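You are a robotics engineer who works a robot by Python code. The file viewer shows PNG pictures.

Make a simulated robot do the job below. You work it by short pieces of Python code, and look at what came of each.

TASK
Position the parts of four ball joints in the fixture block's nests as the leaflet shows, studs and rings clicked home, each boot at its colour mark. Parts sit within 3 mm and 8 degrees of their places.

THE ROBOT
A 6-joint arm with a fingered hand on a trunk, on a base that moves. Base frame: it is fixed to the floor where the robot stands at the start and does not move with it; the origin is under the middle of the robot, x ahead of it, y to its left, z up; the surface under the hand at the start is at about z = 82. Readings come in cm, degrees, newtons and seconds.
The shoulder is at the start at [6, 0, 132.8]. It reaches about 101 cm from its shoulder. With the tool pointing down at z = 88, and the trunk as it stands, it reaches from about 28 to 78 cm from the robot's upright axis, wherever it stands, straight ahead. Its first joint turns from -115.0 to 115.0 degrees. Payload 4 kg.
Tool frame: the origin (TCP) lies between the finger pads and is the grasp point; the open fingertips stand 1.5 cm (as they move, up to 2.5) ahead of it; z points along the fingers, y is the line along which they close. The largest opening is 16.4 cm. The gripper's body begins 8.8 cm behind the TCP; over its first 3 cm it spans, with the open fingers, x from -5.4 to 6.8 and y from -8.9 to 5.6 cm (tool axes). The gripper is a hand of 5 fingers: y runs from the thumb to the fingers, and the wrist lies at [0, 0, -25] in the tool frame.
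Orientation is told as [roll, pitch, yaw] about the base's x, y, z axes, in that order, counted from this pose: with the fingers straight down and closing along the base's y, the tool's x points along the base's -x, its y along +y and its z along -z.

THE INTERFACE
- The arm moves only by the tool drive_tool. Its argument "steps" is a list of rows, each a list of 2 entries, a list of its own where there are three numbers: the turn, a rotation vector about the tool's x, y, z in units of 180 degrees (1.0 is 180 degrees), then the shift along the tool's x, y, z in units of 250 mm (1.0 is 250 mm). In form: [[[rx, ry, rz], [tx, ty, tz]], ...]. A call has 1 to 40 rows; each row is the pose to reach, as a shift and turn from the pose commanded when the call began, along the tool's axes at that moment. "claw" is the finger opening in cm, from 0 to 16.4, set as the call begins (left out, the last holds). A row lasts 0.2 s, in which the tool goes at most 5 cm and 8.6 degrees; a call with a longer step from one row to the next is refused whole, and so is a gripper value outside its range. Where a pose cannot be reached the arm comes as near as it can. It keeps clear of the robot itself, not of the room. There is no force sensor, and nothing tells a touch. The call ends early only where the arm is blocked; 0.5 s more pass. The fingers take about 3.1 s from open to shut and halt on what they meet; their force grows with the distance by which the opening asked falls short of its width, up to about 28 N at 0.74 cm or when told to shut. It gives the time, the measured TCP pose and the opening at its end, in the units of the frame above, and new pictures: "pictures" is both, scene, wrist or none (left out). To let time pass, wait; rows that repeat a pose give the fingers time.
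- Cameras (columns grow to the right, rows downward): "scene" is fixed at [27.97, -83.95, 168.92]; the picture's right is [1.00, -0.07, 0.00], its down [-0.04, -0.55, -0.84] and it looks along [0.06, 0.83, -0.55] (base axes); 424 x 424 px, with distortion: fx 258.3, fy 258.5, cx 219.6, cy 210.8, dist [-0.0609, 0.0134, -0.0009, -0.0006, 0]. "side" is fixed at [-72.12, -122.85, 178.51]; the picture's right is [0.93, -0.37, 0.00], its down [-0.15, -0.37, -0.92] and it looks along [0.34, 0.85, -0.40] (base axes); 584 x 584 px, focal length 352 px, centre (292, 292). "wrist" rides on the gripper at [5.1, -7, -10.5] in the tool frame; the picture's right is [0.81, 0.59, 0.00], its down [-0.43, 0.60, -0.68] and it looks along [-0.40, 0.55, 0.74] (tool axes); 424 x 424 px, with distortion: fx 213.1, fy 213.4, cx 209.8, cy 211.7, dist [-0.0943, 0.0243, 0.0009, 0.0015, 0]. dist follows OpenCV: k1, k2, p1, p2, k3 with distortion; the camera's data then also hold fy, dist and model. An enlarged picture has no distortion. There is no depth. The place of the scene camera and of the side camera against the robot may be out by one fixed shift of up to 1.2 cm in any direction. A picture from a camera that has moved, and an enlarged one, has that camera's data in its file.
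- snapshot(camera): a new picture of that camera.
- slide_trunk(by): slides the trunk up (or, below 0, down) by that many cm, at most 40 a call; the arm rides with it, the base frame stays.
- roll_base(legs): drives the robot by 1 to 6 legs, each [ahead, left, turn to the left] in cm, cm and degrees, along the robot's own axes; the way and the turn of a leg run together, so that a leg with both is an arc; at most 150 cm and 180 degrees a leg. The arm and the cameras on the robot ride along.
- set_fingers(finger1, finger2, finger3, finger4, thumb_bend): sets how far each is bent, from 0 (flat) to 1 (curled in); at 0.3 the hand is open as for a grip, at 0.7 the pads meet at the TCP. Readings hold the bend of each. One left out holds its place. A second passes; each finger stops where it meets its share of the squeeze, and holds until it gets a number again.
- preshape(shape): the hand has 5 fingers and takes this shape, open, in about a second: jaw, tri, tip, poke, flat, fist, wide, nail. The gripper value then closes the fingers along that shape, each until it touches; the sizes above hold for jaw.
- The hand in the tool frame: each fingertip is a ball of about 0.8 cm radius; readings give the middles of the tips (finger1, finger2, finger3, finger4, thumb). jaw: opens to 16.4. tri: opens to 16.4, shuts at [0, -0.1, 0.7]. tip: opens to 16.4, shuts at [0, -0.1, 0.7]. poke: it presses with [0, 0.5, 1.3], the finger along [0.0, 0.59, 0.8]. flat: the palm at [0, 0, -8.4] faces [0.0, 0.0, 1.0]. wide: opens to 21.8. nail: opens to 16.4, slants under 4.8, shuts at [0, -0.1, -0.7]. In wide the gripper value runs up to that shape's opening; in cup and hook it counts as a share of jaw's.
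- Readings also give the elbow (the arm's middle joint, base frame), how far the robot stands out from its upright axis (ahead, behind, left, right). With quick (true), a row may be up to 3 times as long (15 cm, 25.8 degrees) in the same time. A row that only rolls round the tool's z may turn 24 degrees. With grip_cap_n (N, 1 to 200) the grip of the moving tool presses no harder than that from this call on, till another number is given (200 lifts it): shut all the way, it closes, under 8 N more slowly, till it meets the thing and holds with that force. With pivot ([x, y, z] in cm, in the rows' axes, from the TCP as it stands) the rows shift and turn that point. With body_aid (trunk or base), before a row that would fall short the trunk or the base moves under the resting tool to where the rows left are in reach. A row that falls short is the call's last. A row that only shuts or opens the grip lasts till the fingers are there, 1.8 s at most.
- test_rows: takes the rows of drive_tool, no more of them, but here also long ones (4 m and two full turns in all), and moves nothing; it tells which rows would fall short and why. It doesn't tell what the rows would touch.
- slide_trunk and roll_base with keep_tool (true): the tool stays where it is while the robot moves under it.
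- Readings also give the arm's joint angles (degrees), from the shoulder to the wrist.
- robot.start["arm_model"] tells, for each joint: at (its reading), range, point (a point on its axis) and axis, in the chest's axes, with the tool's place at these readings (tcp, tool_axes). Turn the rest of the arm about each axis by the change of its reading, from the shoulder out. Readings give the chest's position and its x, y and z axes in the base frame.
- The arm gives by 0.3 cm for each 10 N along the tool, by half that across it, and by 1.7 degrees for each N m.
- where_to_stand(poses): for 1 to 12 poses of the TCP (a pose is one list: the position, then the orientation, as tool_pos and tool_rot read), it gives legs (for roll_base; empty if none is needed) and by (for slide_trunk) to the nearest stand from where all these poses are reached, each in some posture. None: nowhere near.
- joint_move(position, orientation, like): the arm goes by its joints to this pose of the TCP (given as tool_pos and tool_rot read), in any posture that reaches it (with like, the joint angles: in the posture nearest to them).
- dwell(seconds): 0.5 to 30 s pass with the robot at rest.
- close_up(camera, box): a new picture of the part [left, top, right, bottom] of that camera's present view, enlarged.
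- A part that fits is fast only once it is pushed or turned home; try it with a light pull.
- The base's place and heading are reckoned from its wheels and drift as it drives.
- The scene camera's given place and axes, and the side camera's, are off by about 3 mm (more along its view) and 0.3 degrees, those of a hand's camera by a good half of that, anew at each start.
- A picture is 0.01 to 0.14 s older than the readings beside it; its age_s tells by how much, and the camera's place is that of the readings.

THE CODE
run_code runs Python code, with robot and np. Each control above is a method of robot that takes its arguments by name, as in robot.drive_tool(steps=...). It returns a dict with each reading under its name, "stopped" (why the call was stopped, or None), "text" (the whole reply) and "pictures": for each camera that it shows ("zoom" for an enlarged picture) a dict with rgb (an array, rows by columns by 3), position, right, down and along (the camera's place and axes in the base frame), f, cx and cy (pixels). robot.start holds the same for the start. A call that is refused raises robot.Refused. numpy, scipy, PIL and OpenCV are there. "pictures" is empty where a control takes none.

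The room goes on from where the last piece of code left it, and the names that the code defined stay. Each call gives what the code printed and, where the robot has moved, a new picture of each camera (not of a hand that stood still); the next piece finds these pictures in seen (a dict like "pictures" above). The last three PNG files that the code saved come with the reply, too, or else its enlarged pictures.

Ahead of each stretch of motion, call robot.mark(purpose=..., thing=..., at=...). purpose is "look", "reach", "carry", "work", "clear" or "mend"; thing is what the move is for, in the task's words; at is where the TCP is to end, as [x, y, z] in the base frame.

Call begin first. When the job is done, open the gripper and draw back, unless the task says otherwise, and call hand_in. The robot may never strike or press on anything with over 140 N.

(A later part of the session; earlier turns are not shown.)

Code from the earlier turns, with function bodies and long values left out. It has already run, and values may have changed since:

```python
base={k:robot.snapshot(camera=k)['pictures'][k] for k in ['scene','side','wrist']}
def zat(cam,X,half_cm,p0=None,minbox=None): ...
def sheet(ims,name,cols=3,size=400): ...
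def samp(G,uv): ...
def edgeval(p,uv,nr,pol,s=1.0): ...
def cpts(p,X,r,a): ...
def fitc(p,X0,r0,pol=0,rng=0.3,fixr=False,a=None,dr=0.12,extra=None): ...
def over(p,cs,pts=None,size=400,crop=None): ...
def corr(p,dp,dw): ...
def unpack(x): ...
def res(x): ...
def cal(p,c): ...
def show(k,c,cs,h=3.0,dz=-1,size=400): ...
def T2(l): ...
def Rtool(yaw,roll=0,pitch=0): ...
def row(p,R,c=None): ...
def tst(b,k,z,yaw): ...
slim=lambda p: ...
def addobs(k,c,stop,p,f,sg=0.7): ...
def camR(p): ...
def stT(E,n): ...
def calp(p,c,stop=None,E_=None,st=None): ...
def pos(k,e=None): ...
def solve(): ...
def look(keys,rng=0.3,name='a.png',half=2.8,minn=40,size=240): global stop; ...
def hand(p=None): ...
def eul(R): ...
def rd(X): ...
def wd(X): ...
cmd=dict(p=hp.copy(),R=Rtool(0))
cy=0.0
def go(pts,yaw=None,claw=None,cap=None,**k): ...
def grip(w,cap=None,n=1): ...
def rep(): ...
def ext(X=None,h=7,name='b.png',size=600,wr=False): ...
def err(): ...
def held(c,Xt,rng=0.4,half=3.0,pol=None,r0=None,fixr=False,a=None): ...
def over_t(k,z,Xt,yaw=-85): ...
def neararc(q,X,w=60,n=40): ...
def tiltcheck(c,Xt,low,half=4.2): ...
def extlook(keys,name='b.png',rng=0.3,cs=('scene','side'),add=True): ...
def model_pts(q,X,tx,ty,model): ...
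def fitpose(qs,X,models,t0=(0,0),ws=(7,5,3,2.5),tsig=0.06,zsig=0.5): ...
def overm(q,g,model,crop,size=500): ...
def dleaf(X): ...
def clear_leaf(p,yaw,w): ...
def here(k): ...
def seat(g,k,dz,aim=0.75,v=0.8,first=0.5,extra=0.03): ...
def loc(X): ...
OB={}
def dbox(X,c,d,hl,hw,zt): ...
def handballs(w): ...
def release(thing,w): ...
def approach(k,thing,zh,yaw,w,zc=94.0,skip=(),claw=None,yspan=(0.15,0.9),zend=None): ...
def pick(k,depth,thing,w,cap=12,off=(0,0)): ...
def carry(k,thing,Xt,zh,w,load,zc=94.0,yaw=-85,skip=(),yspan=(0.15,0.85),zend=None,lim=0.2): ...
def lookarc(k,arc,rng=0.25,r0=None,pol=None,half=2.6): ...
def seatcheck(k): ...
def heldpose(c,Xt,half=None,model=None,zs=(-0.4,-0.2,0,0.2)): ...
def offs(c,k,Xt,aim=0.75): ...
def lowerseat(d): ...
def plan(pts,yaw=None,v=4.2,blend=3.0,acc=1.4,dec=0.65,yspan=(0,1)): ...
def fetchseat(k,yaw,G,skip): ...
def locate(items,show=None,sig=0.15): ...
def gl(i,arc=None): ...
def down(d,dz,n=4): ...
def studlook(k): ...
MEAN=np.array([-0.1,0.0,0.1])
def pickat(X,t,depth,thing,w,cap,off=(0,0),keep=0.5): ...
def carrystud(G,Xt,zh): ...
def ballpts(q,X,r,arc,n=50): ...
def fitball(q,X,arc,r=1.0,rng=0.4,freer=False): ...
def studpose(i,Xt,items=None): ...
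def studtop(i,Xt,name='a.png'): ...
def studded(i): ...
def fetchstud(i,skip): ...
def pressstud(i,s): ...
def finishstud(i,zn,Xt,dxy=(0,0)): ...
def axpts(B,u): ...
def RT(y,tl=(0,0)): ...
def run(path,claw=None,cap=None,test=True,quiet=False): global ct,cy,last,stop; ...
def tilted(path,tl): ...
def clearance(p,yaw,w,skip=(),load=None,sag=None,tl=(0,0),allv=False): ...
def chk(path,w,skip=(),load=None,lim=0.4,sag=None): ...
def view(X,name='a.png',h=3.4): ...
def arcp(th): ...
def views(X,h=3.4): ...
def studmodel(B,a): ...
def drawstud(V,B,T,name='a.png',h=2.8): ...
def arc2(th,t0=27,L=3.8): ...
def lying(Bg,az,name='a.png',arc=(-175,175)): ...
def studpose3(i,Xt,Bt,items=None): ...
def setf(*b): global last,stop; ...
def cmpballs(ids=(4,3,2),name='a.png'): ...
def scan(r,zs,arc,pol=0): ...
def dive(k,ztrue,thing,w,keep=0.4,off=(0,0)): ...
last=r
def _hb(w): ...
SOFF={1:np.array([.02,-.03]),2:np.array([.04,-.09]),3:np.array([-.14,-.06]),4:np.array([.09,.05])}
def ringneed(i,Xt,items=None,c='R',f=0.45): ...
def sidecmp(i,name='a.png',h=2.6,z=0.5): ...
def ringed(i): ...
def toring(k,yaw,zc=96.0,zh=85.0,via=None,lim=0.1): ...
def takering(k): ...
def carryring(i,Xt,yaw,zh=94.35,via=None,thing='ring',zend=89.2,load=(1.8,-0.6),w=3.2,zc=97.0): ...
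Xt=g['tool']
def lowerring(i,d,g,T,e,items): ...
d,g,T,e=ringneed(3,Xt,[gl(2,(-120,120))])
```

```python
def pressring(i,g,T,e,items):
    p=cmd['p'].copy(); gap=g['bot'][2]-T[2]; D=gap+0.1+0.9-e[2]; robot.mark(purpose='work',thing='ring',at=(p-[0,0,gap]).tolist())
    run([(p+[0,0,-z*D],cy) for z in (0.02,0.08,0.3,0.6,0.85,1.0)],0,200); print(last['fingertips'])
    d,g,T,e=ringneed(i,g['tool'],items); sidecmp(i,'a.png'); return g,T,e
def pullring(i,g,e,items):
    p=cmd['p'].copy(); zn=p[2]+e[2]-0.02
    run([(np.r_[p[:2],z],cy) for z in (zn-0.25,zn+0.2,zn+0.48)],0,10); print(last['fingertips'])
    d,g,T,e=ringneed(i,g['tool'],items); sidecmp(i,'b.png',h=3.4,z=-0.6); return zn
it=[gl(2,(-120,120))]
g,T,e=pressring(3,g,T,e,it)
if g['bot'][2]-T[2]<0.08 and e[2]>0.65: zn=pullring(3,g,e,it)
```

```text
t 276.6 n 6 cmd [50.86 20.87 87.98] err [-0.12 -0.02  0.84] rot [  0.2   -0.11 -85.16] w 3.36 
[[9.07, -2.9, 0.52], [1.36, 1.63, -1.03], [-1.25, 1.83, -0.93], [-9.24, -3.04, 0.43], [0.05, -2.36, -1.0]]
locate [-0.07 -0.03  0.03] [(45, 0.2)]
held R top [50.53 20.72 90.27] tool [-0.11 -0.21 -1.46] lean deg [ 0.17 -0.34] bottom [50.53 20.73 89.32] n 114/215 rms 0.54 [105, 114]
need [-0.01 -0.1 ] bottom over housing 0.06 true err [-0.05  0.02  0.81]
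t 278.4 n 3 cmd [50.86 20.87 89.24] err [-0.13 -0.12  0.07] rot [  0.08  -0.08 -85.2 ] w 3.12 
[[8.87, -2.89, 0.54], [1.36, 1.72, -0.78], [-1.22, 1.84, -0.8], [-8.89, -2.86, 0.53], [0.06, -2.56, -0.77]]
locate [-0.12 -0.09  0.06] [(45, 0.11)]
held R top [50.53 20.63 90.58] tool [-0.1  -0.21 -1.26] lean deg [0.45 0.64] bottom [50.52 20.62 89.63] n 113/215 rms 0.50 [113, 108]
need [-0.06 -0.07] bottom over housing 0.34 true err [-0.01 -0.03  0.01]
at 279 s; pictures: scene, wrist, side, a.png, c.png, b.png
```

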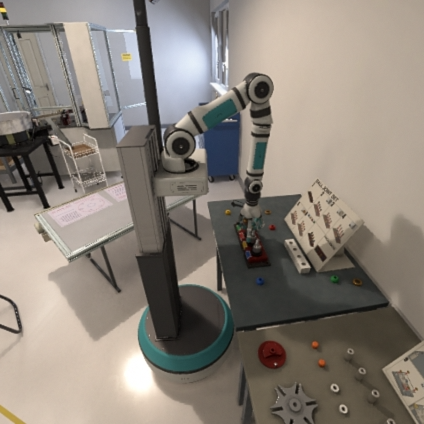

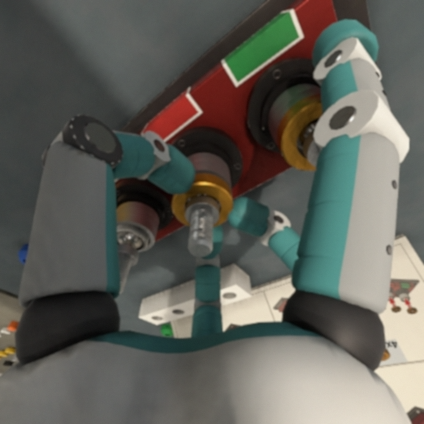

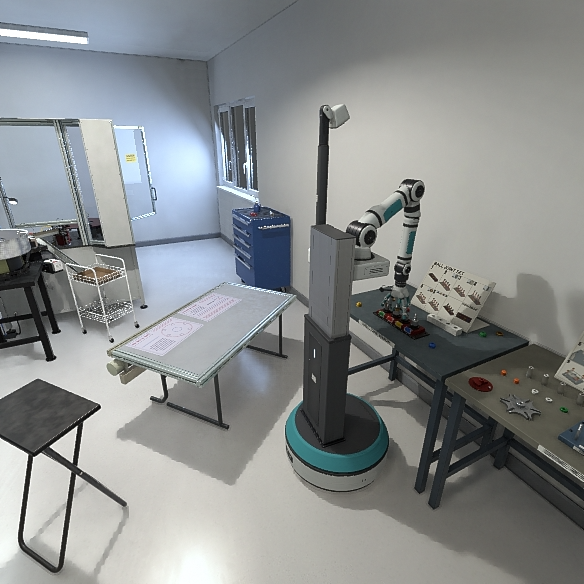

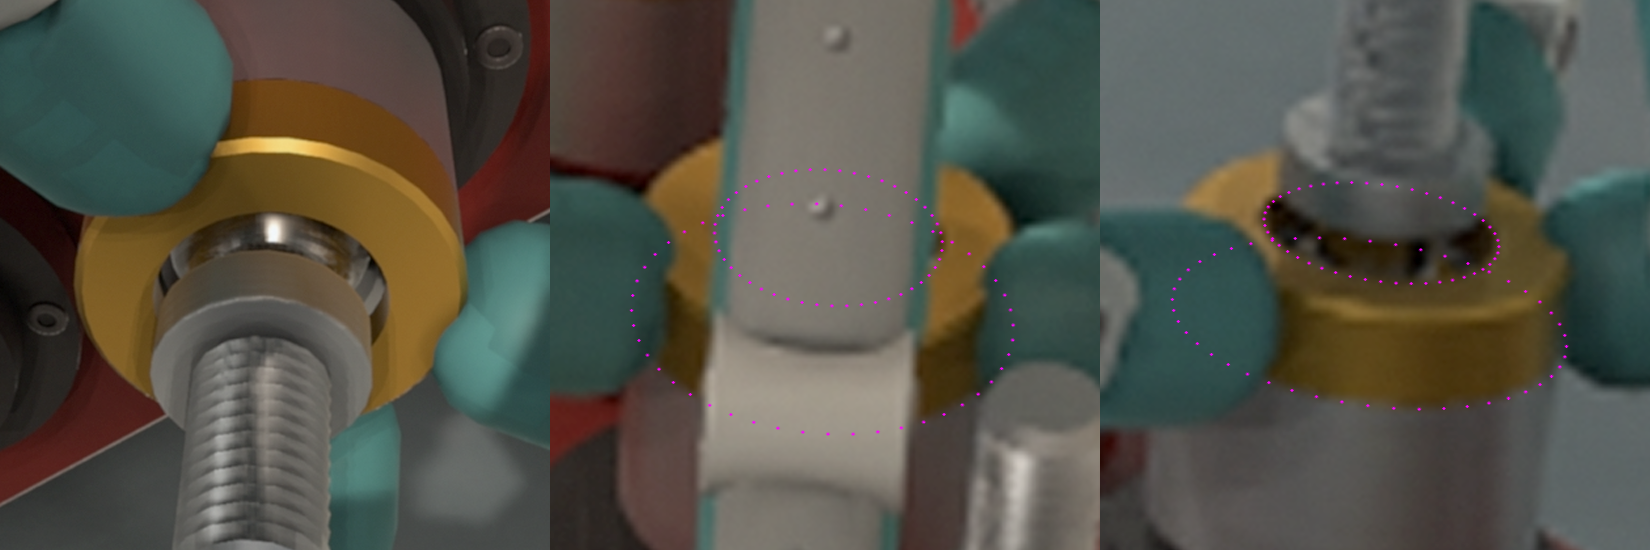

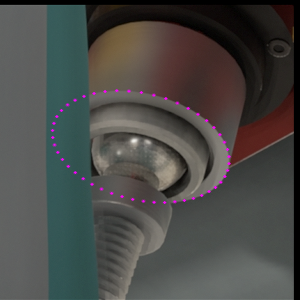

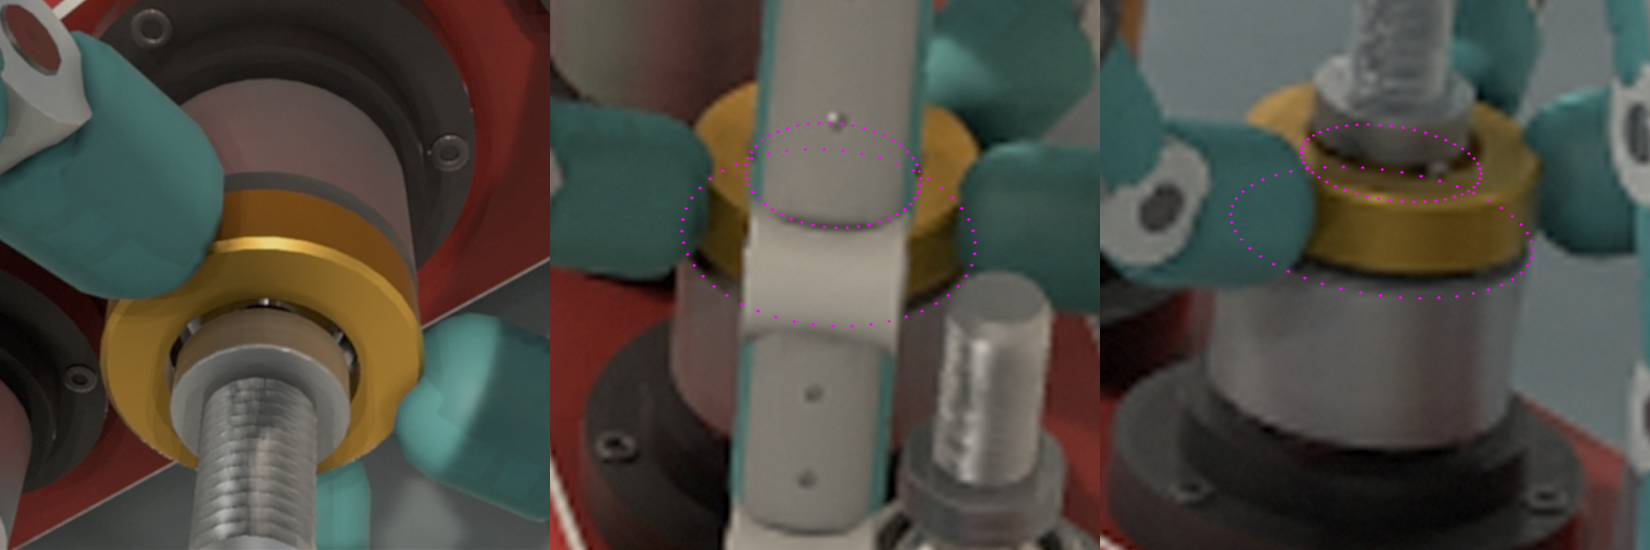

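```python
p=cmd['p'].copy(); p[:2]+=[-0.03,-0.04]; robot.mark(purpose='work',thing='ring',at=[p[0],p[1],88.8])
run([(np.r_[p[:2],z],cy) for z in (89.5,89.75,89.75,89.45,89.05,88.65,88.25,87.9,87.65,87.5)],0,200); print(last['fingertips'])
d,g,T,e=ringneed(3,np.array([-0.1,-0.21,-1.5]),it); sidecmp(3,'a.png')
```

```text
t 280.6 n 10 cmd [50.83 20.83 87.5 ] err [-0.06  0.04  1.27] rot [  0.35  -0.13 -85.26] w 3.48 
[[8.87, -2.89, 0.54], [1.16, 1.73, -1.02], [-1.19, 1.93, -1.01], [-8.89, -2.86, 0.53], [0.01, -2.42, -0.99]]
locate [ 0.01 -0.01  0.02] [(46, 0.17)]
held R top [50.57 20.75 90.29] tool [-0.11 -0.2  -1.51] lean deg [-0.01 -0.26] bottom [50.57 20.75 89.34] n 110/215 rms 0.53 [106, 110]
need [ 0.02 -0.11] bottom over housing 0.09 true err [-0.07  0.05  1.25]
at 281 s; pictures: scene, wrist, side, c.png, a.png
```

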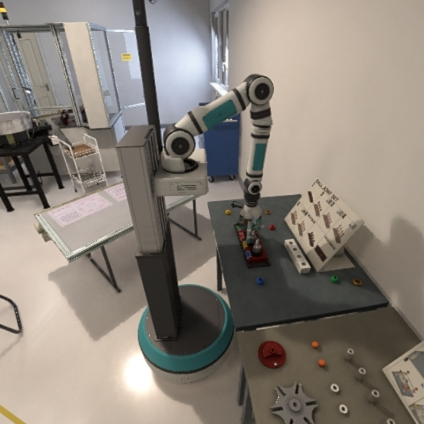

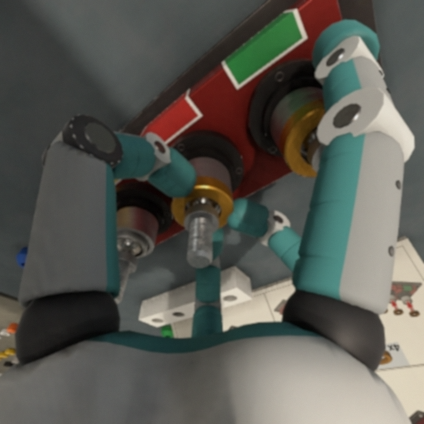

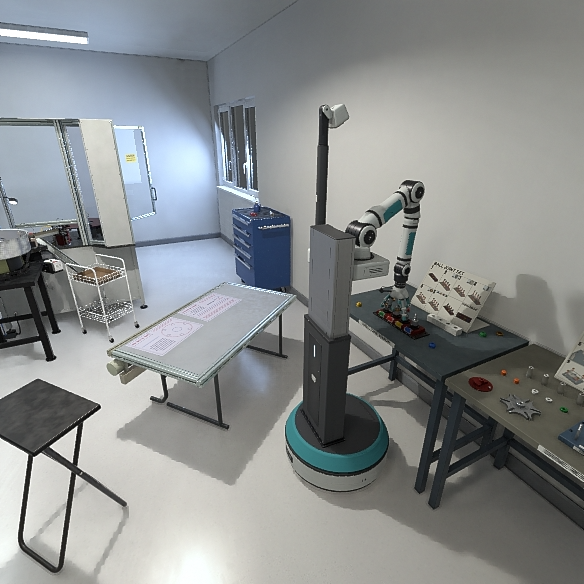

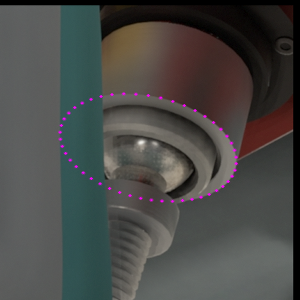

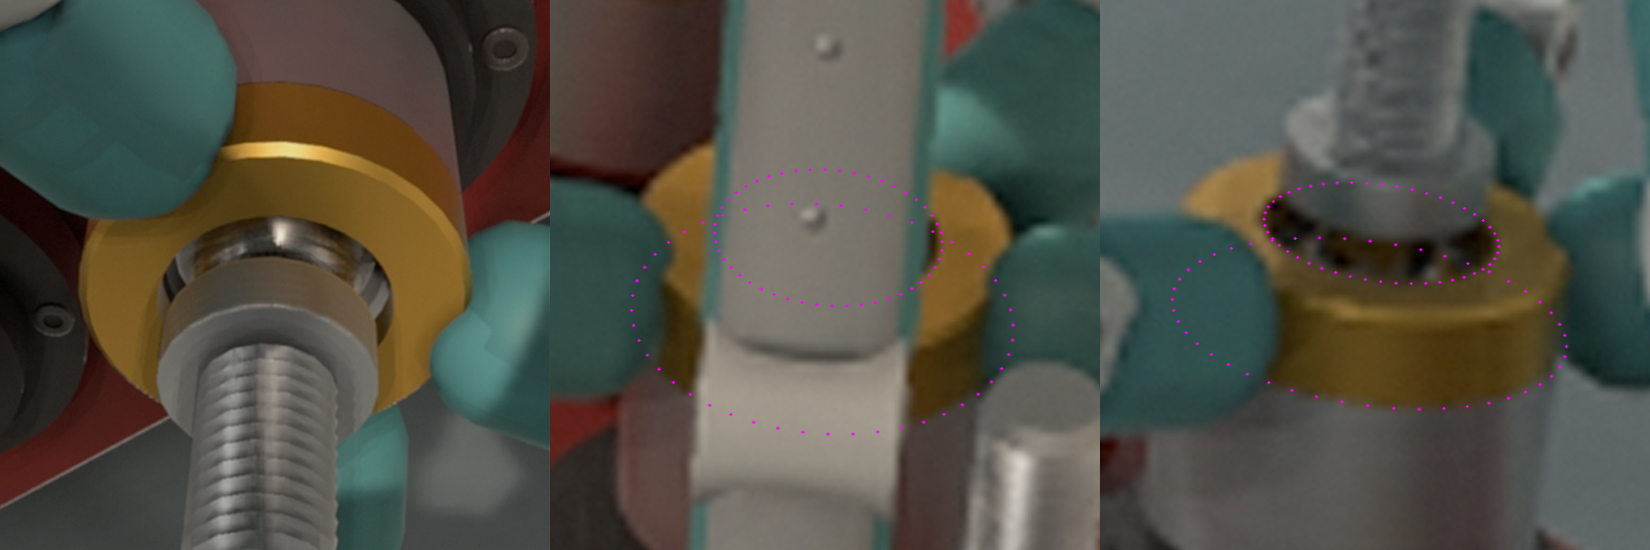

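```python
p0=robot.snapshot(camera='wrist')['pictures']['wrist']; q0=calp(p0,'wrist',None,st=0)
d_=q0['position']-T; a0=np.arctan2(d_[1],d_[0]); ims=[]
for da in (-15,25,60):
    X=T+1.8*np.array([np.cos(a0+np.radians(da)),np.sin(a0+np.radians(da)),0])
    q=calp(zat('wrist',X,0.9,q0),'wrist',None,st=0); ims.append(over(q,[],size=550,crop=(X,0.9)))
for i in (3,4):
    for c in ('side',):
        X=pos('G%d'%i)+[0,0,0.2]; q=calp(zat(c,X,2.2,calp(base[c],c)),c); ims.append(over(q,[(pos('G%d'%i),1.8)],size=550,crop=(X,2.2)))
X=rd(pos('G4')); q=calp(zat('wrist',X,2.2,q0),'wrist',None,st=0); ims.append(over(q,[],size=550,crop=(X,2.2)))
sheet(ims,'a.png',3,550)
```

```text
at 281 s; pictures: a.png
```

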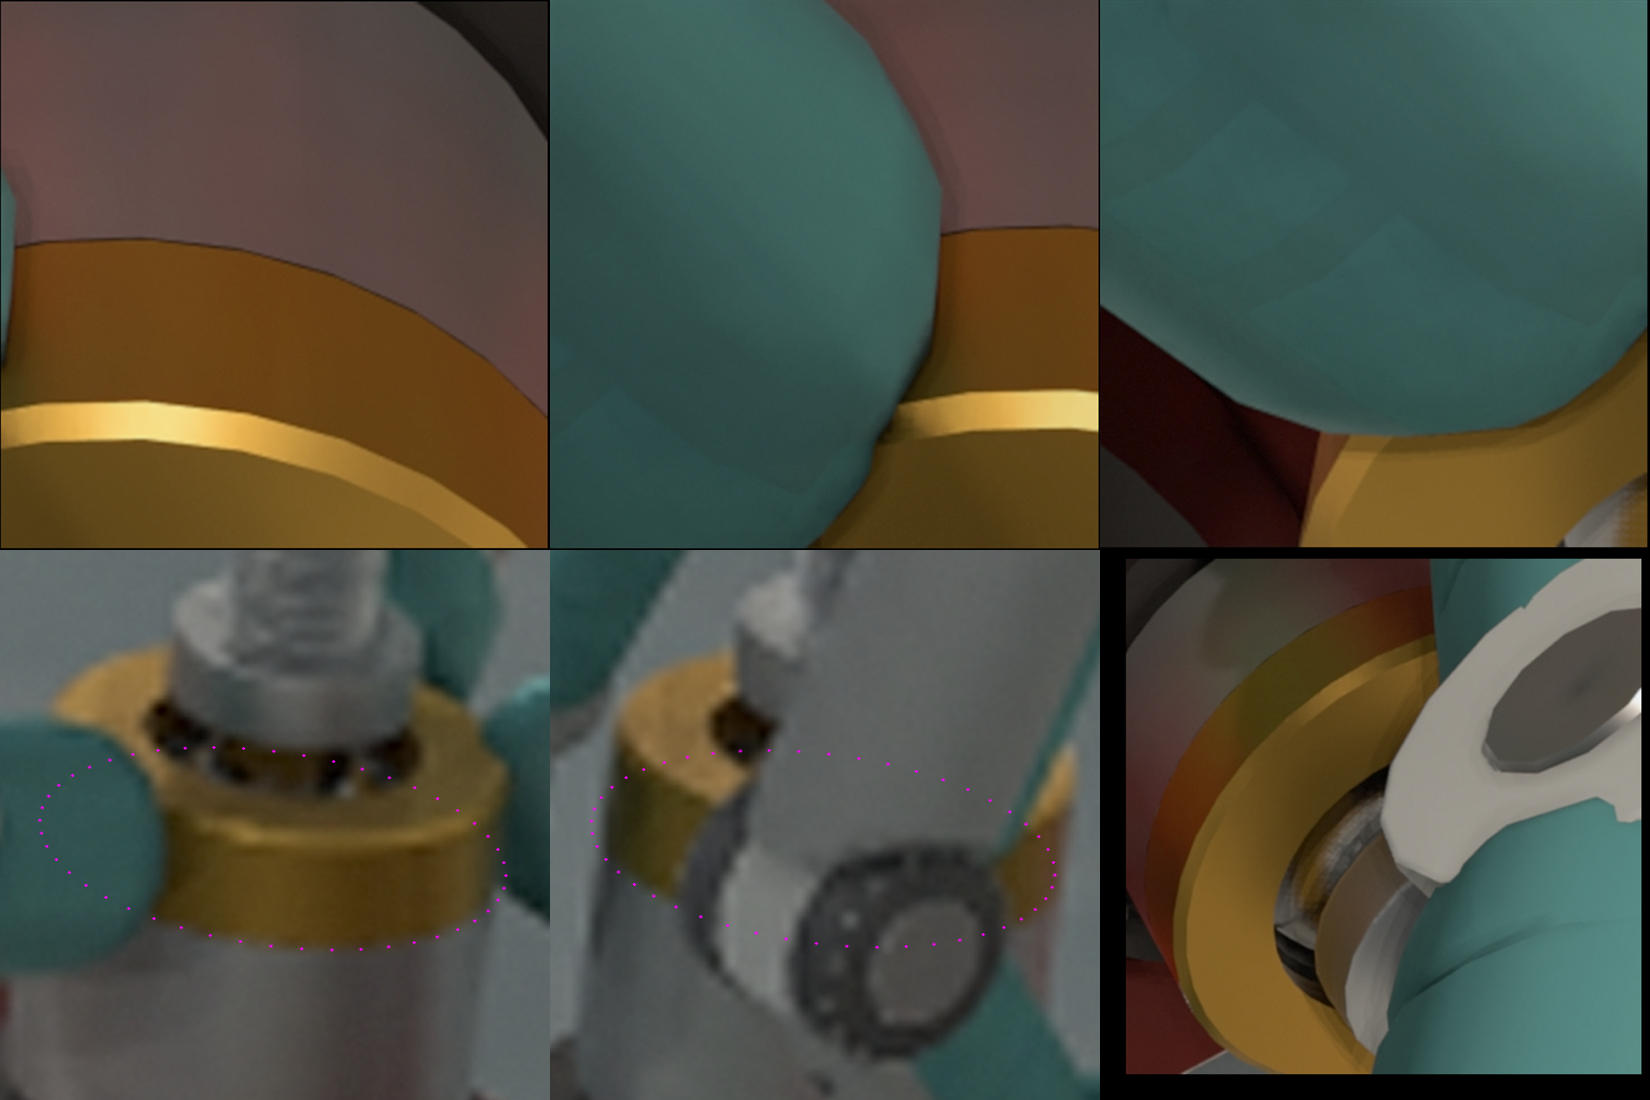

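```python
e=np.array([0,0,1.27]); zn=pullring(3,g,e,it)
```

```text
t 281.7 n 3 cmd [50.83 20.83 89.23] err [-0.08 -0.02 -0.04] rot [  0.03  -0.08 -85.19] w 3.07 
[[8.87, -2.89, 0.54], [1.15, 1.76, -0.85], [-1.19, 1.7, -0.78], [-8.89, -2.86, 0.53], [-0.02, -2.51, -0.77]]
locate [-0.06 -0.02 -0.04] [(47, 0.22)]
held R top [50.53 20.68 90.46] tool [-0.11 -0.23 -1.26] lean deg [-1.42  0.06] bottom [50.55 20.67 89.51] n 119/215 rms 0.54 [119, 115]
need [-0.01 -0.05] bottom over housing 0.32 true err [-0.02  0.01 -0.  ]
at 282 s; pictures: scene, wrist, side, c.png, b.png
```

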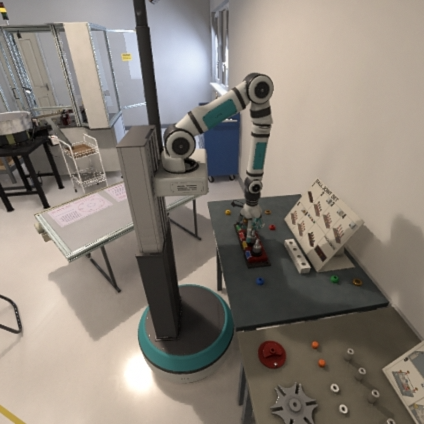

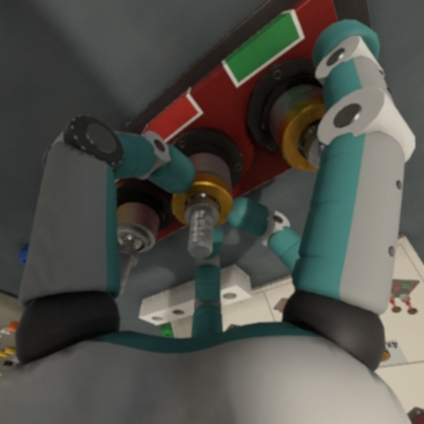

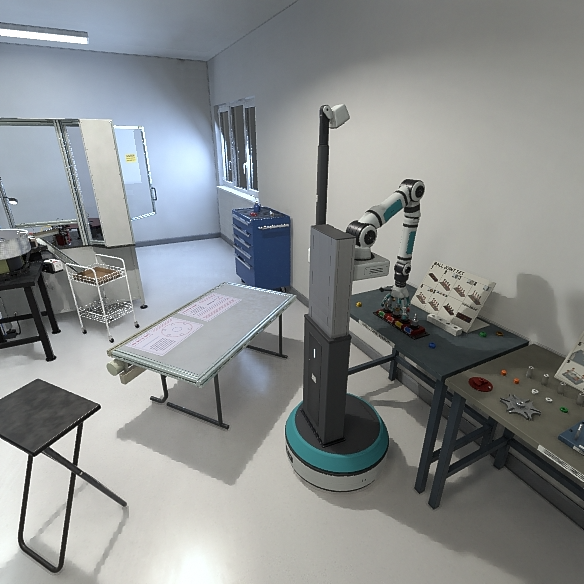

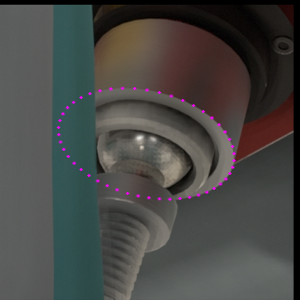

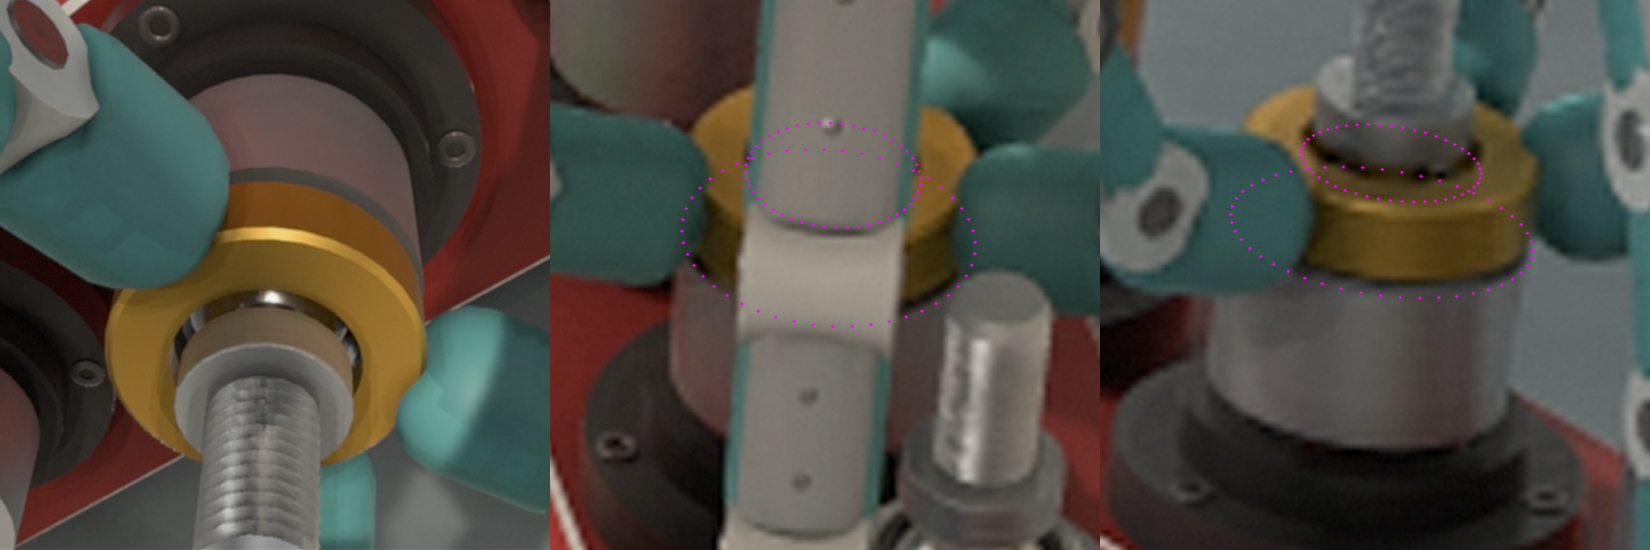

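```python
p=cmd['p'].copy(); robot.mark(purpose='mend',thing='ring',at=(p+[0,0,0.1]).tolist())
r=grip(4.0); print(r['fingertips'])
d,g,T,e=ringneed(3,np.array([-0.1,-0.2,-1.1]),it); sidecmp(3,'a.png')
```

```text
t 283.2 n 1 cmd [50.83 20.83 89.23] err [-0.08 -0.02 -0.03] rot [  0.03  -0.08 -85.18] w 3.99 
[[10.71, -3.41, -0.49], [1.59, 2.2, -0.7], [-1.57, 2.26, -0.8], [-10.85, -3.52, -0.81], [0.0, -2.77, -0.74]]
locate [-0.06 -0.02 -0.03] [(50, 0.16)]
held R top [50.53 20.7  90.33] tool [-0.09 -0.23 -1.13] lean deg [ 0.03 -0.27] bottom [50.53 20.7  89.38] n 116/215 rms 0.47 [114, 116]
need [-0.   -0.07] bottom over housing 0.18 true err [-0.02  0.01  0.01]
at 283 s; pictures: scene, wrist, side, c.png, a.png
```

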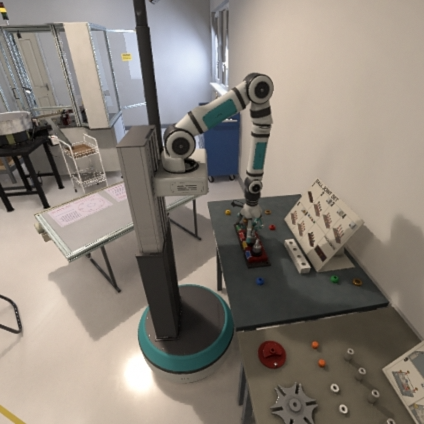

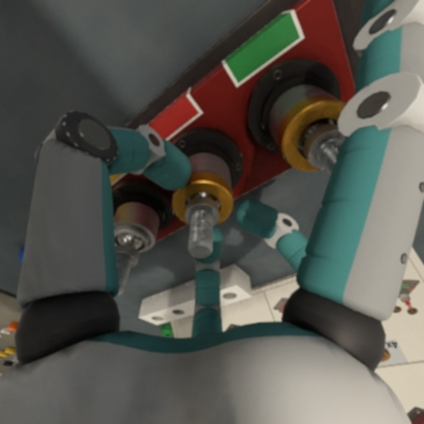

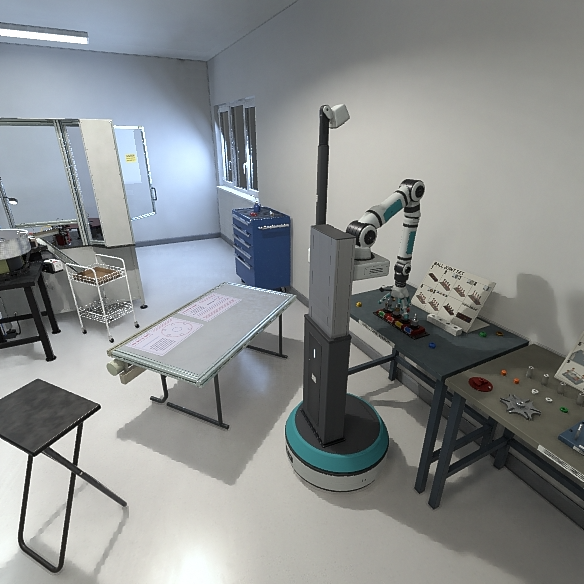

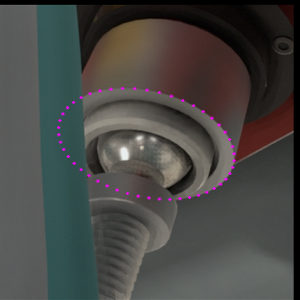

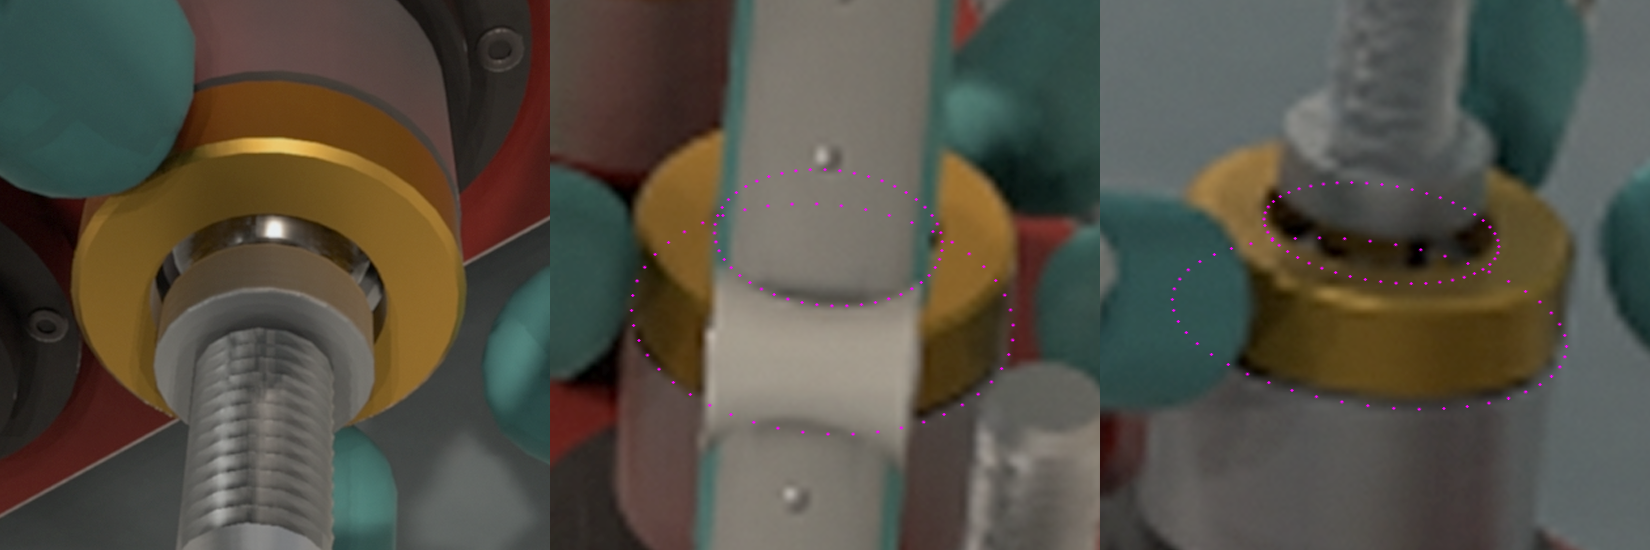

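```python
p=cmd['p']+[-0.07,-0.04,0.2]
run([(p,cy)],test=False); r=grip(0,cap=10); print(r['fingertips'])
d,g,T,e=ringneed(3,np.array([-0.05,-0.15,-0.95]),it)
```

```text
t 283.7 n 1 cmd [50.76 20.79 89.43] err [-0.05  0.   -0.04] rot [ -0.01   0.   -85.14] w 4.0 
t 285.0 n 1 cmd [50.76 20.79 89.43] err [-0.04  0.   -0.04] rot [ -0.04   0.   -85.14] w 3.16 
[[10.55, -3.34, -0.49], [1.26, 1.76, -0.78], [-1.31, 1.96, -0.81], [-10.34, -3.41, -0.33], [0.0, -2.27, -0.82]]
locate [ 0.02 -0.03 -0.07] [(47, 0.15)]
held R top [50.63 20.7  90.29] tool [-0.08 -0.09 -0.89] lean deg [-1.06 -0.48] bottom [50.65 20.71 89.34] n 114/215 rms 0.48 [110, 114]
need [-0.03 -0.08] bottom over housing 0.18 true err [-0.07  0.04  0.03]
at 285 s; pictures: scene, wrist, side, c.png
```

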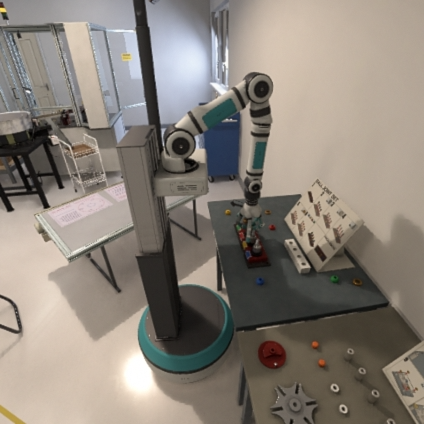

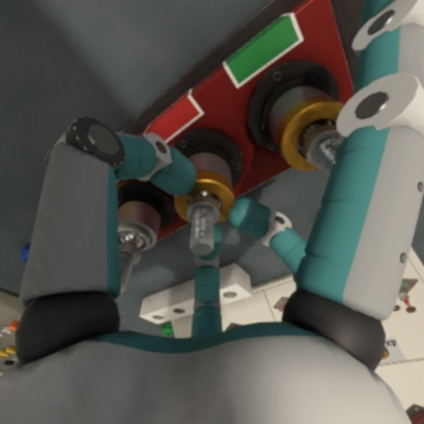

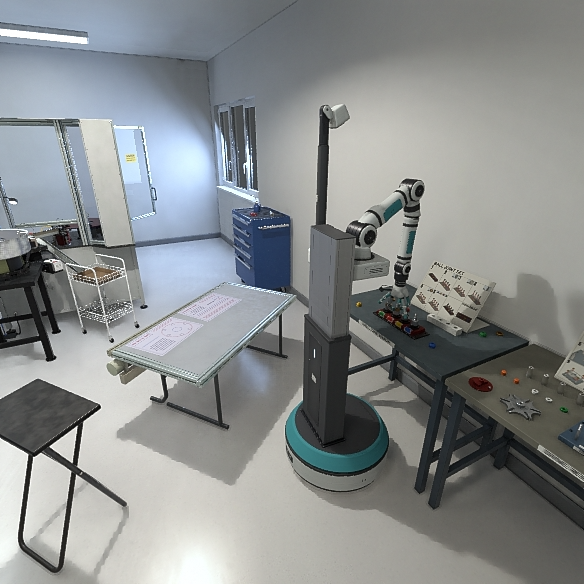

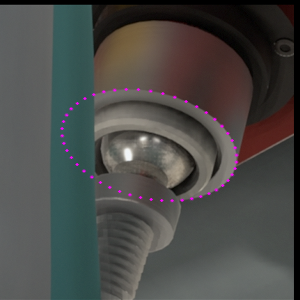

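```python
p=cmd['p'].copy(); robot.mark(purpose='work',thing='ring',at=[p[0],p[1],89.1])
run([(p+[0,0,-z*1.45],cy) for z in (0.04,0.12,0.32,0.6,0.85,1.0)],0,200); print(last['fingertips'])
d,g,T,e=ringneed(3,np.array([-0.08,-0.1,-1.15]),it); sidecmp(3,'b.png')
def seam(i,name='a.png'):
    p0=robot.snapshot(camera='wrist')['pictures']['wrist']; q0=calp(p0,'wrist',None,st=0); T=rd(pos('G%d'%i))
    d_=q0['position']-T; a0=np.arctan2(d_[1],d_[0]); ims=[]
    for da in (-15,-50):
        X=T+1.8*np.array([np.cos(a0+np.radians(da)),np.sin(a0+np.radians(da)),0])
        q=calp(zat('wrist',X,0.9,q0),'wrist',None,st=0); ims.append(over(q,[],size=550,crop=(X,0.9)))
    sheet(ims,name,2,550)
seam(3)
```

```text
t 286.7 n 6 cmd [50.76 20.79 87.98] err [-0.13  0.11  1.12] rot [  0.11  -0.12 -85.2 ] w 3.35 
[[9.03, -2.92, 0.53], [1.26, 1.77, -0.91], [-1.26, 1.85, -0.85], [-8.88, -2.92, 0.41], [-0.02, -2.29, -0.87]]
locate [-0.05  0.08 -0.1 ] [(48, 0.17)]
held R top [50.52 20.83 90.13] tool [-0.06 -0.11 -1.03] lean deg [ 0.2  -0.47] bottom [50.52 20.84 89.18] n 107/215 rms 0.51 [105, 107]
need [ 0.01 -0.1 ] bottom over housing 0.06 true err [-0.08  0.04  1.22]
at 287 s; pictures: scene, wrist, side, c.png, b.png, a.png
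```

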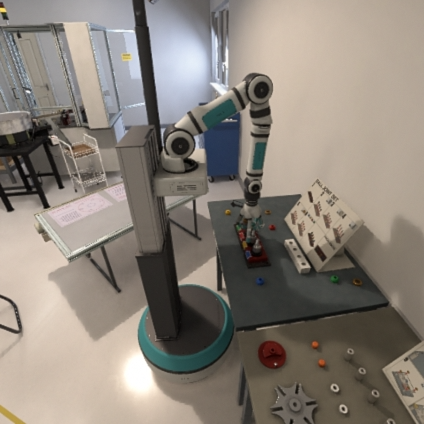

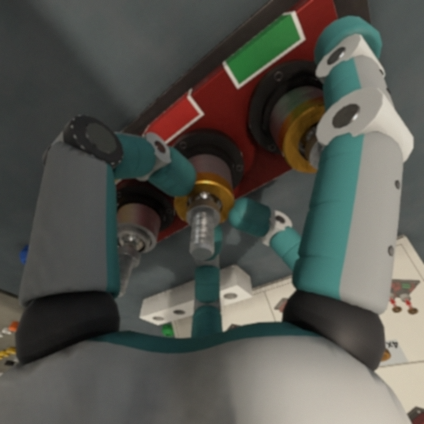

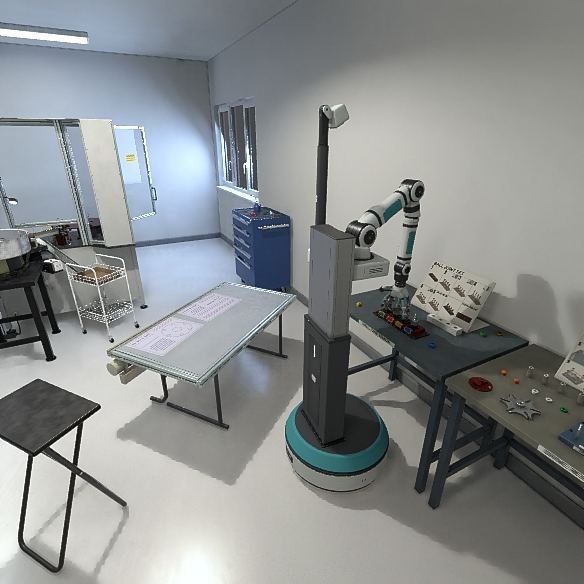

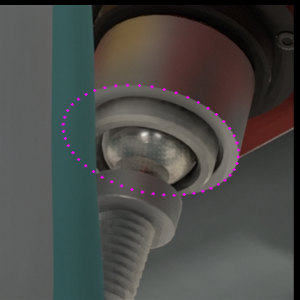

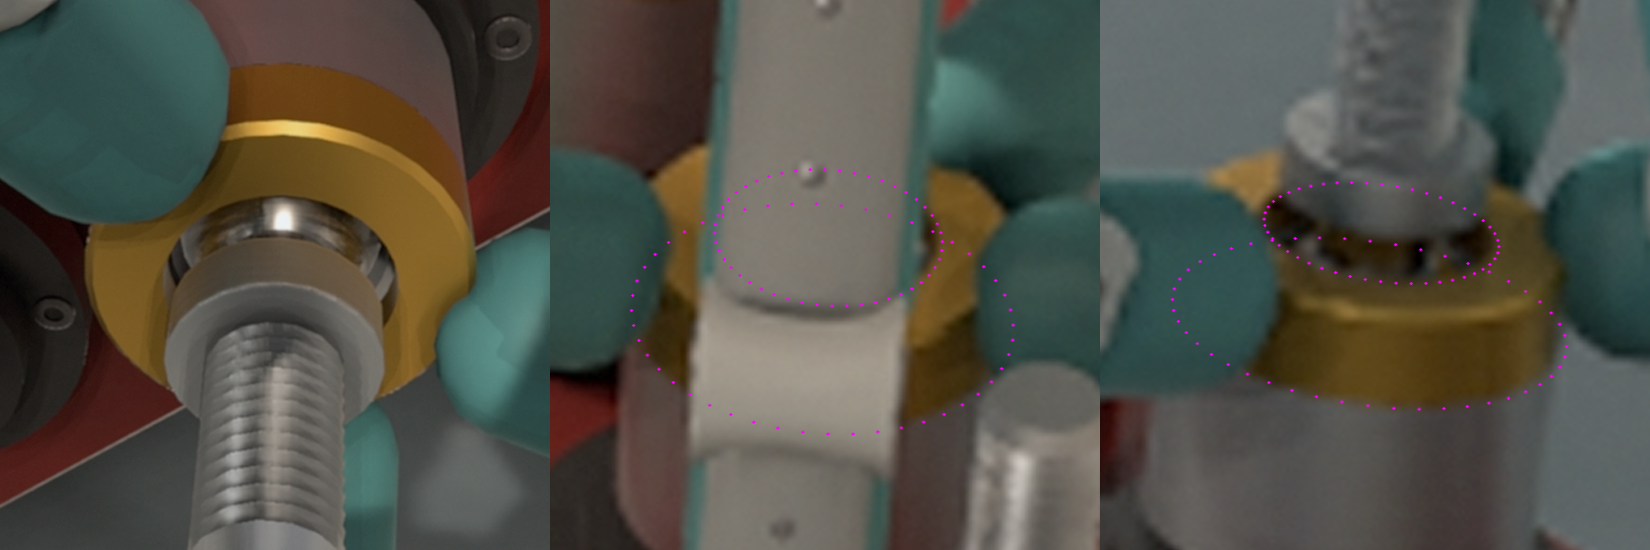

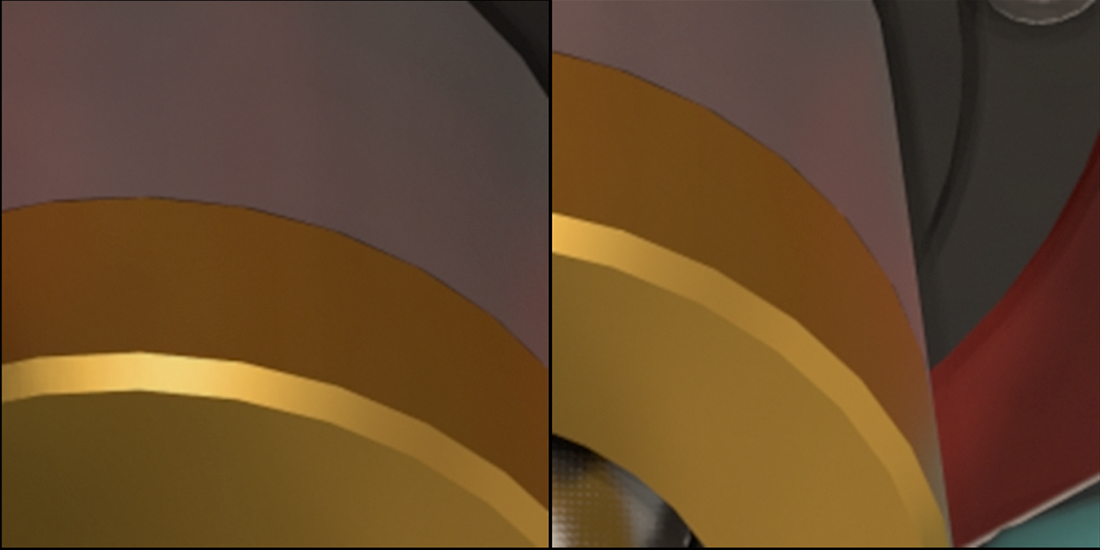

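```python
zn=pullring(3,g,np.array([0,0,1.14]),it); seam(3)
```

```text
t 287.8 n 3 cmd [50.76 20.79 89.58] err [-0.14  0.1   0.14] rot [  0.12  -0.08 -85.1 ] w 3.02 
[[8.97, -2.83, 0.56], [1.29, 1.78, -0.82], [-1.27, 1.96, -0.78], [-8.88, -2.92, 0.41], [-0.02, -2.33, -0.81]]
locate [0.01 0.05 0.02] [(49, 0.19)]
held R top [50.52 20.82 90.47] tool [-0.06 -0.1  -0.75] lean deg [-1.75  0.73] bottom [50.55 20.81 89.52] n 118/215 rms 0.51 [118, 111]
need [ 0.06 -0.1 ] bottom over housing 0.27 true err [-0.15  0.05  0.12]
at 288 s; pictures: scene, wrist, side, c.png, b.png, a.png
```

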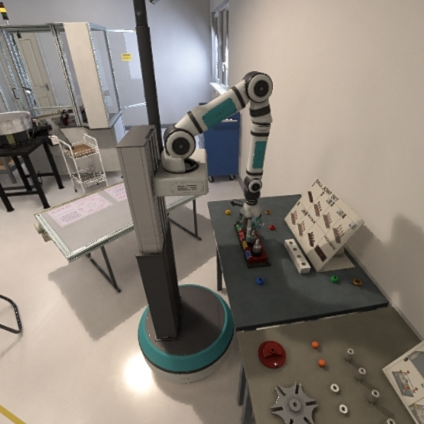

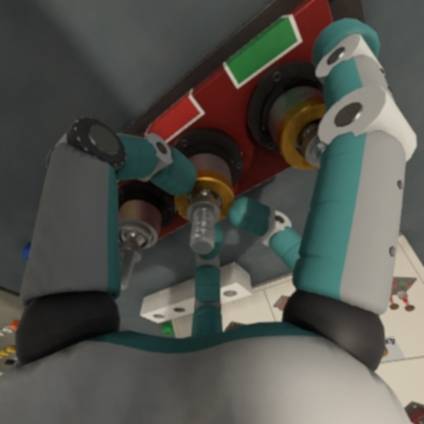

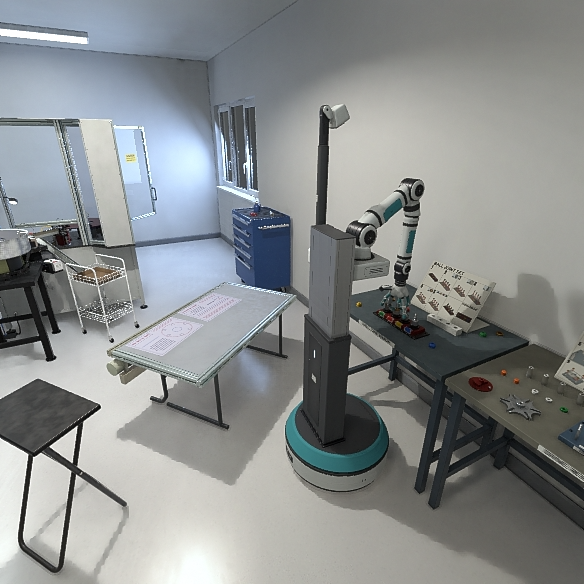

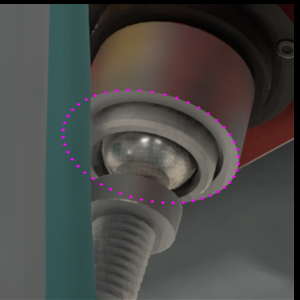

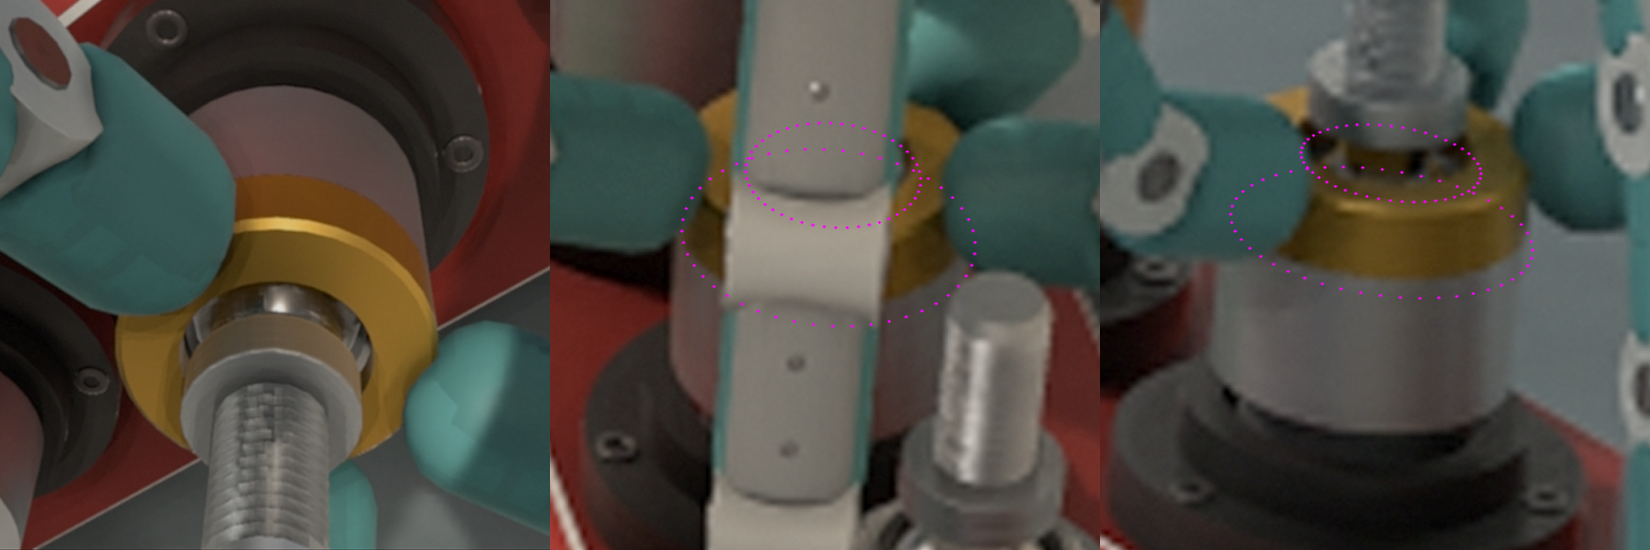

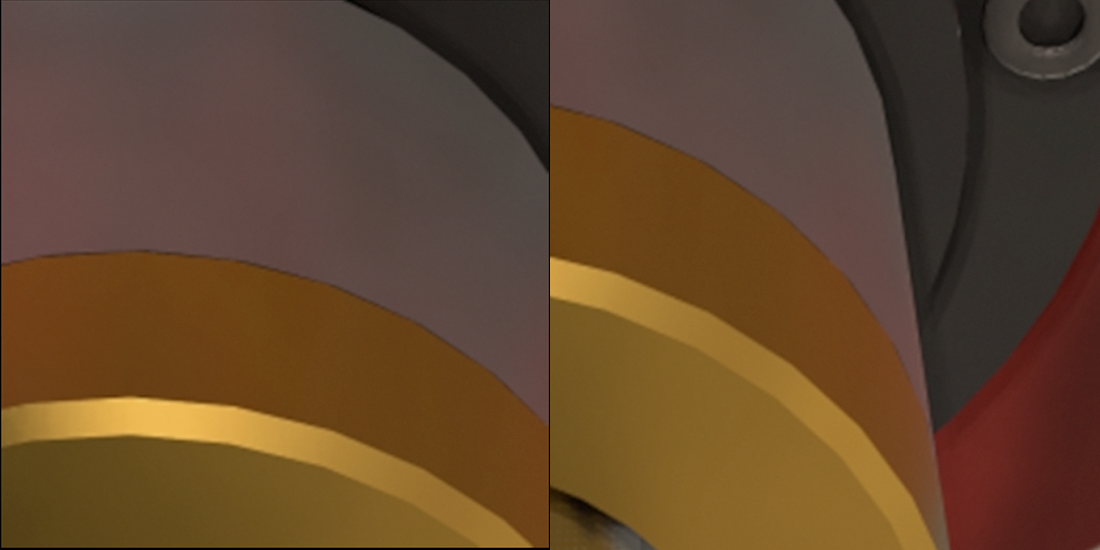

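```python
def finishring(i,zn):
    p=cmd['p'].copy(); run([(np.r_[p[:2],z],cy) for z in (zn+0.25,zn+0.08)])
    release('ring',4.6); ringed(i); sidecmp(i,'b.png',h=3.4,z=0.6)
finishring(3,zn)
toring('R2',-85,zc=96.5,via=[[57.5,30.5,96.0]],lim=0.05)
```

```text
t 288.3 n 2 cmd [50.76 20.79 89.18] err [-0.08  0.06  0.24] rot [  0.06  -0.13 -85.09] w 3.0 
t 289.8 n 1 cmd [50.76 20.79 89.18] err [-0.15  0.03  0.18] rot [  0.02  -0.05 -85.11] w 4.76 
least clearance (0.28, 'G3') at 0 of 14
[(0.41, 'G3'), (1.48, 'G3'), (2.61, 'G3'), (2.95, 'G2'), (2.4, 'G4'), (3.18, 'G4'), (5.29, 'G3'), (7.01, 'G4'), (6.84, 'Br'), (5.37, 'Br'), (4.37, 'Br'), (3.3, 'R2'), (2.3, 'R2'), (1.9, 'R2')]
t 293.1 n 14 cmd [66.36 44.65 85.  ] err [-0.22  0.07 -0.15] rot [  0.06  -0.06 -85.12] w 4.77 
R2 d [-0.13  0.08] r 1.060 n 88 
[65.92 44.21 83.18]
at 293 s; pictures: scene, wrist, side, b.png, a.png
```

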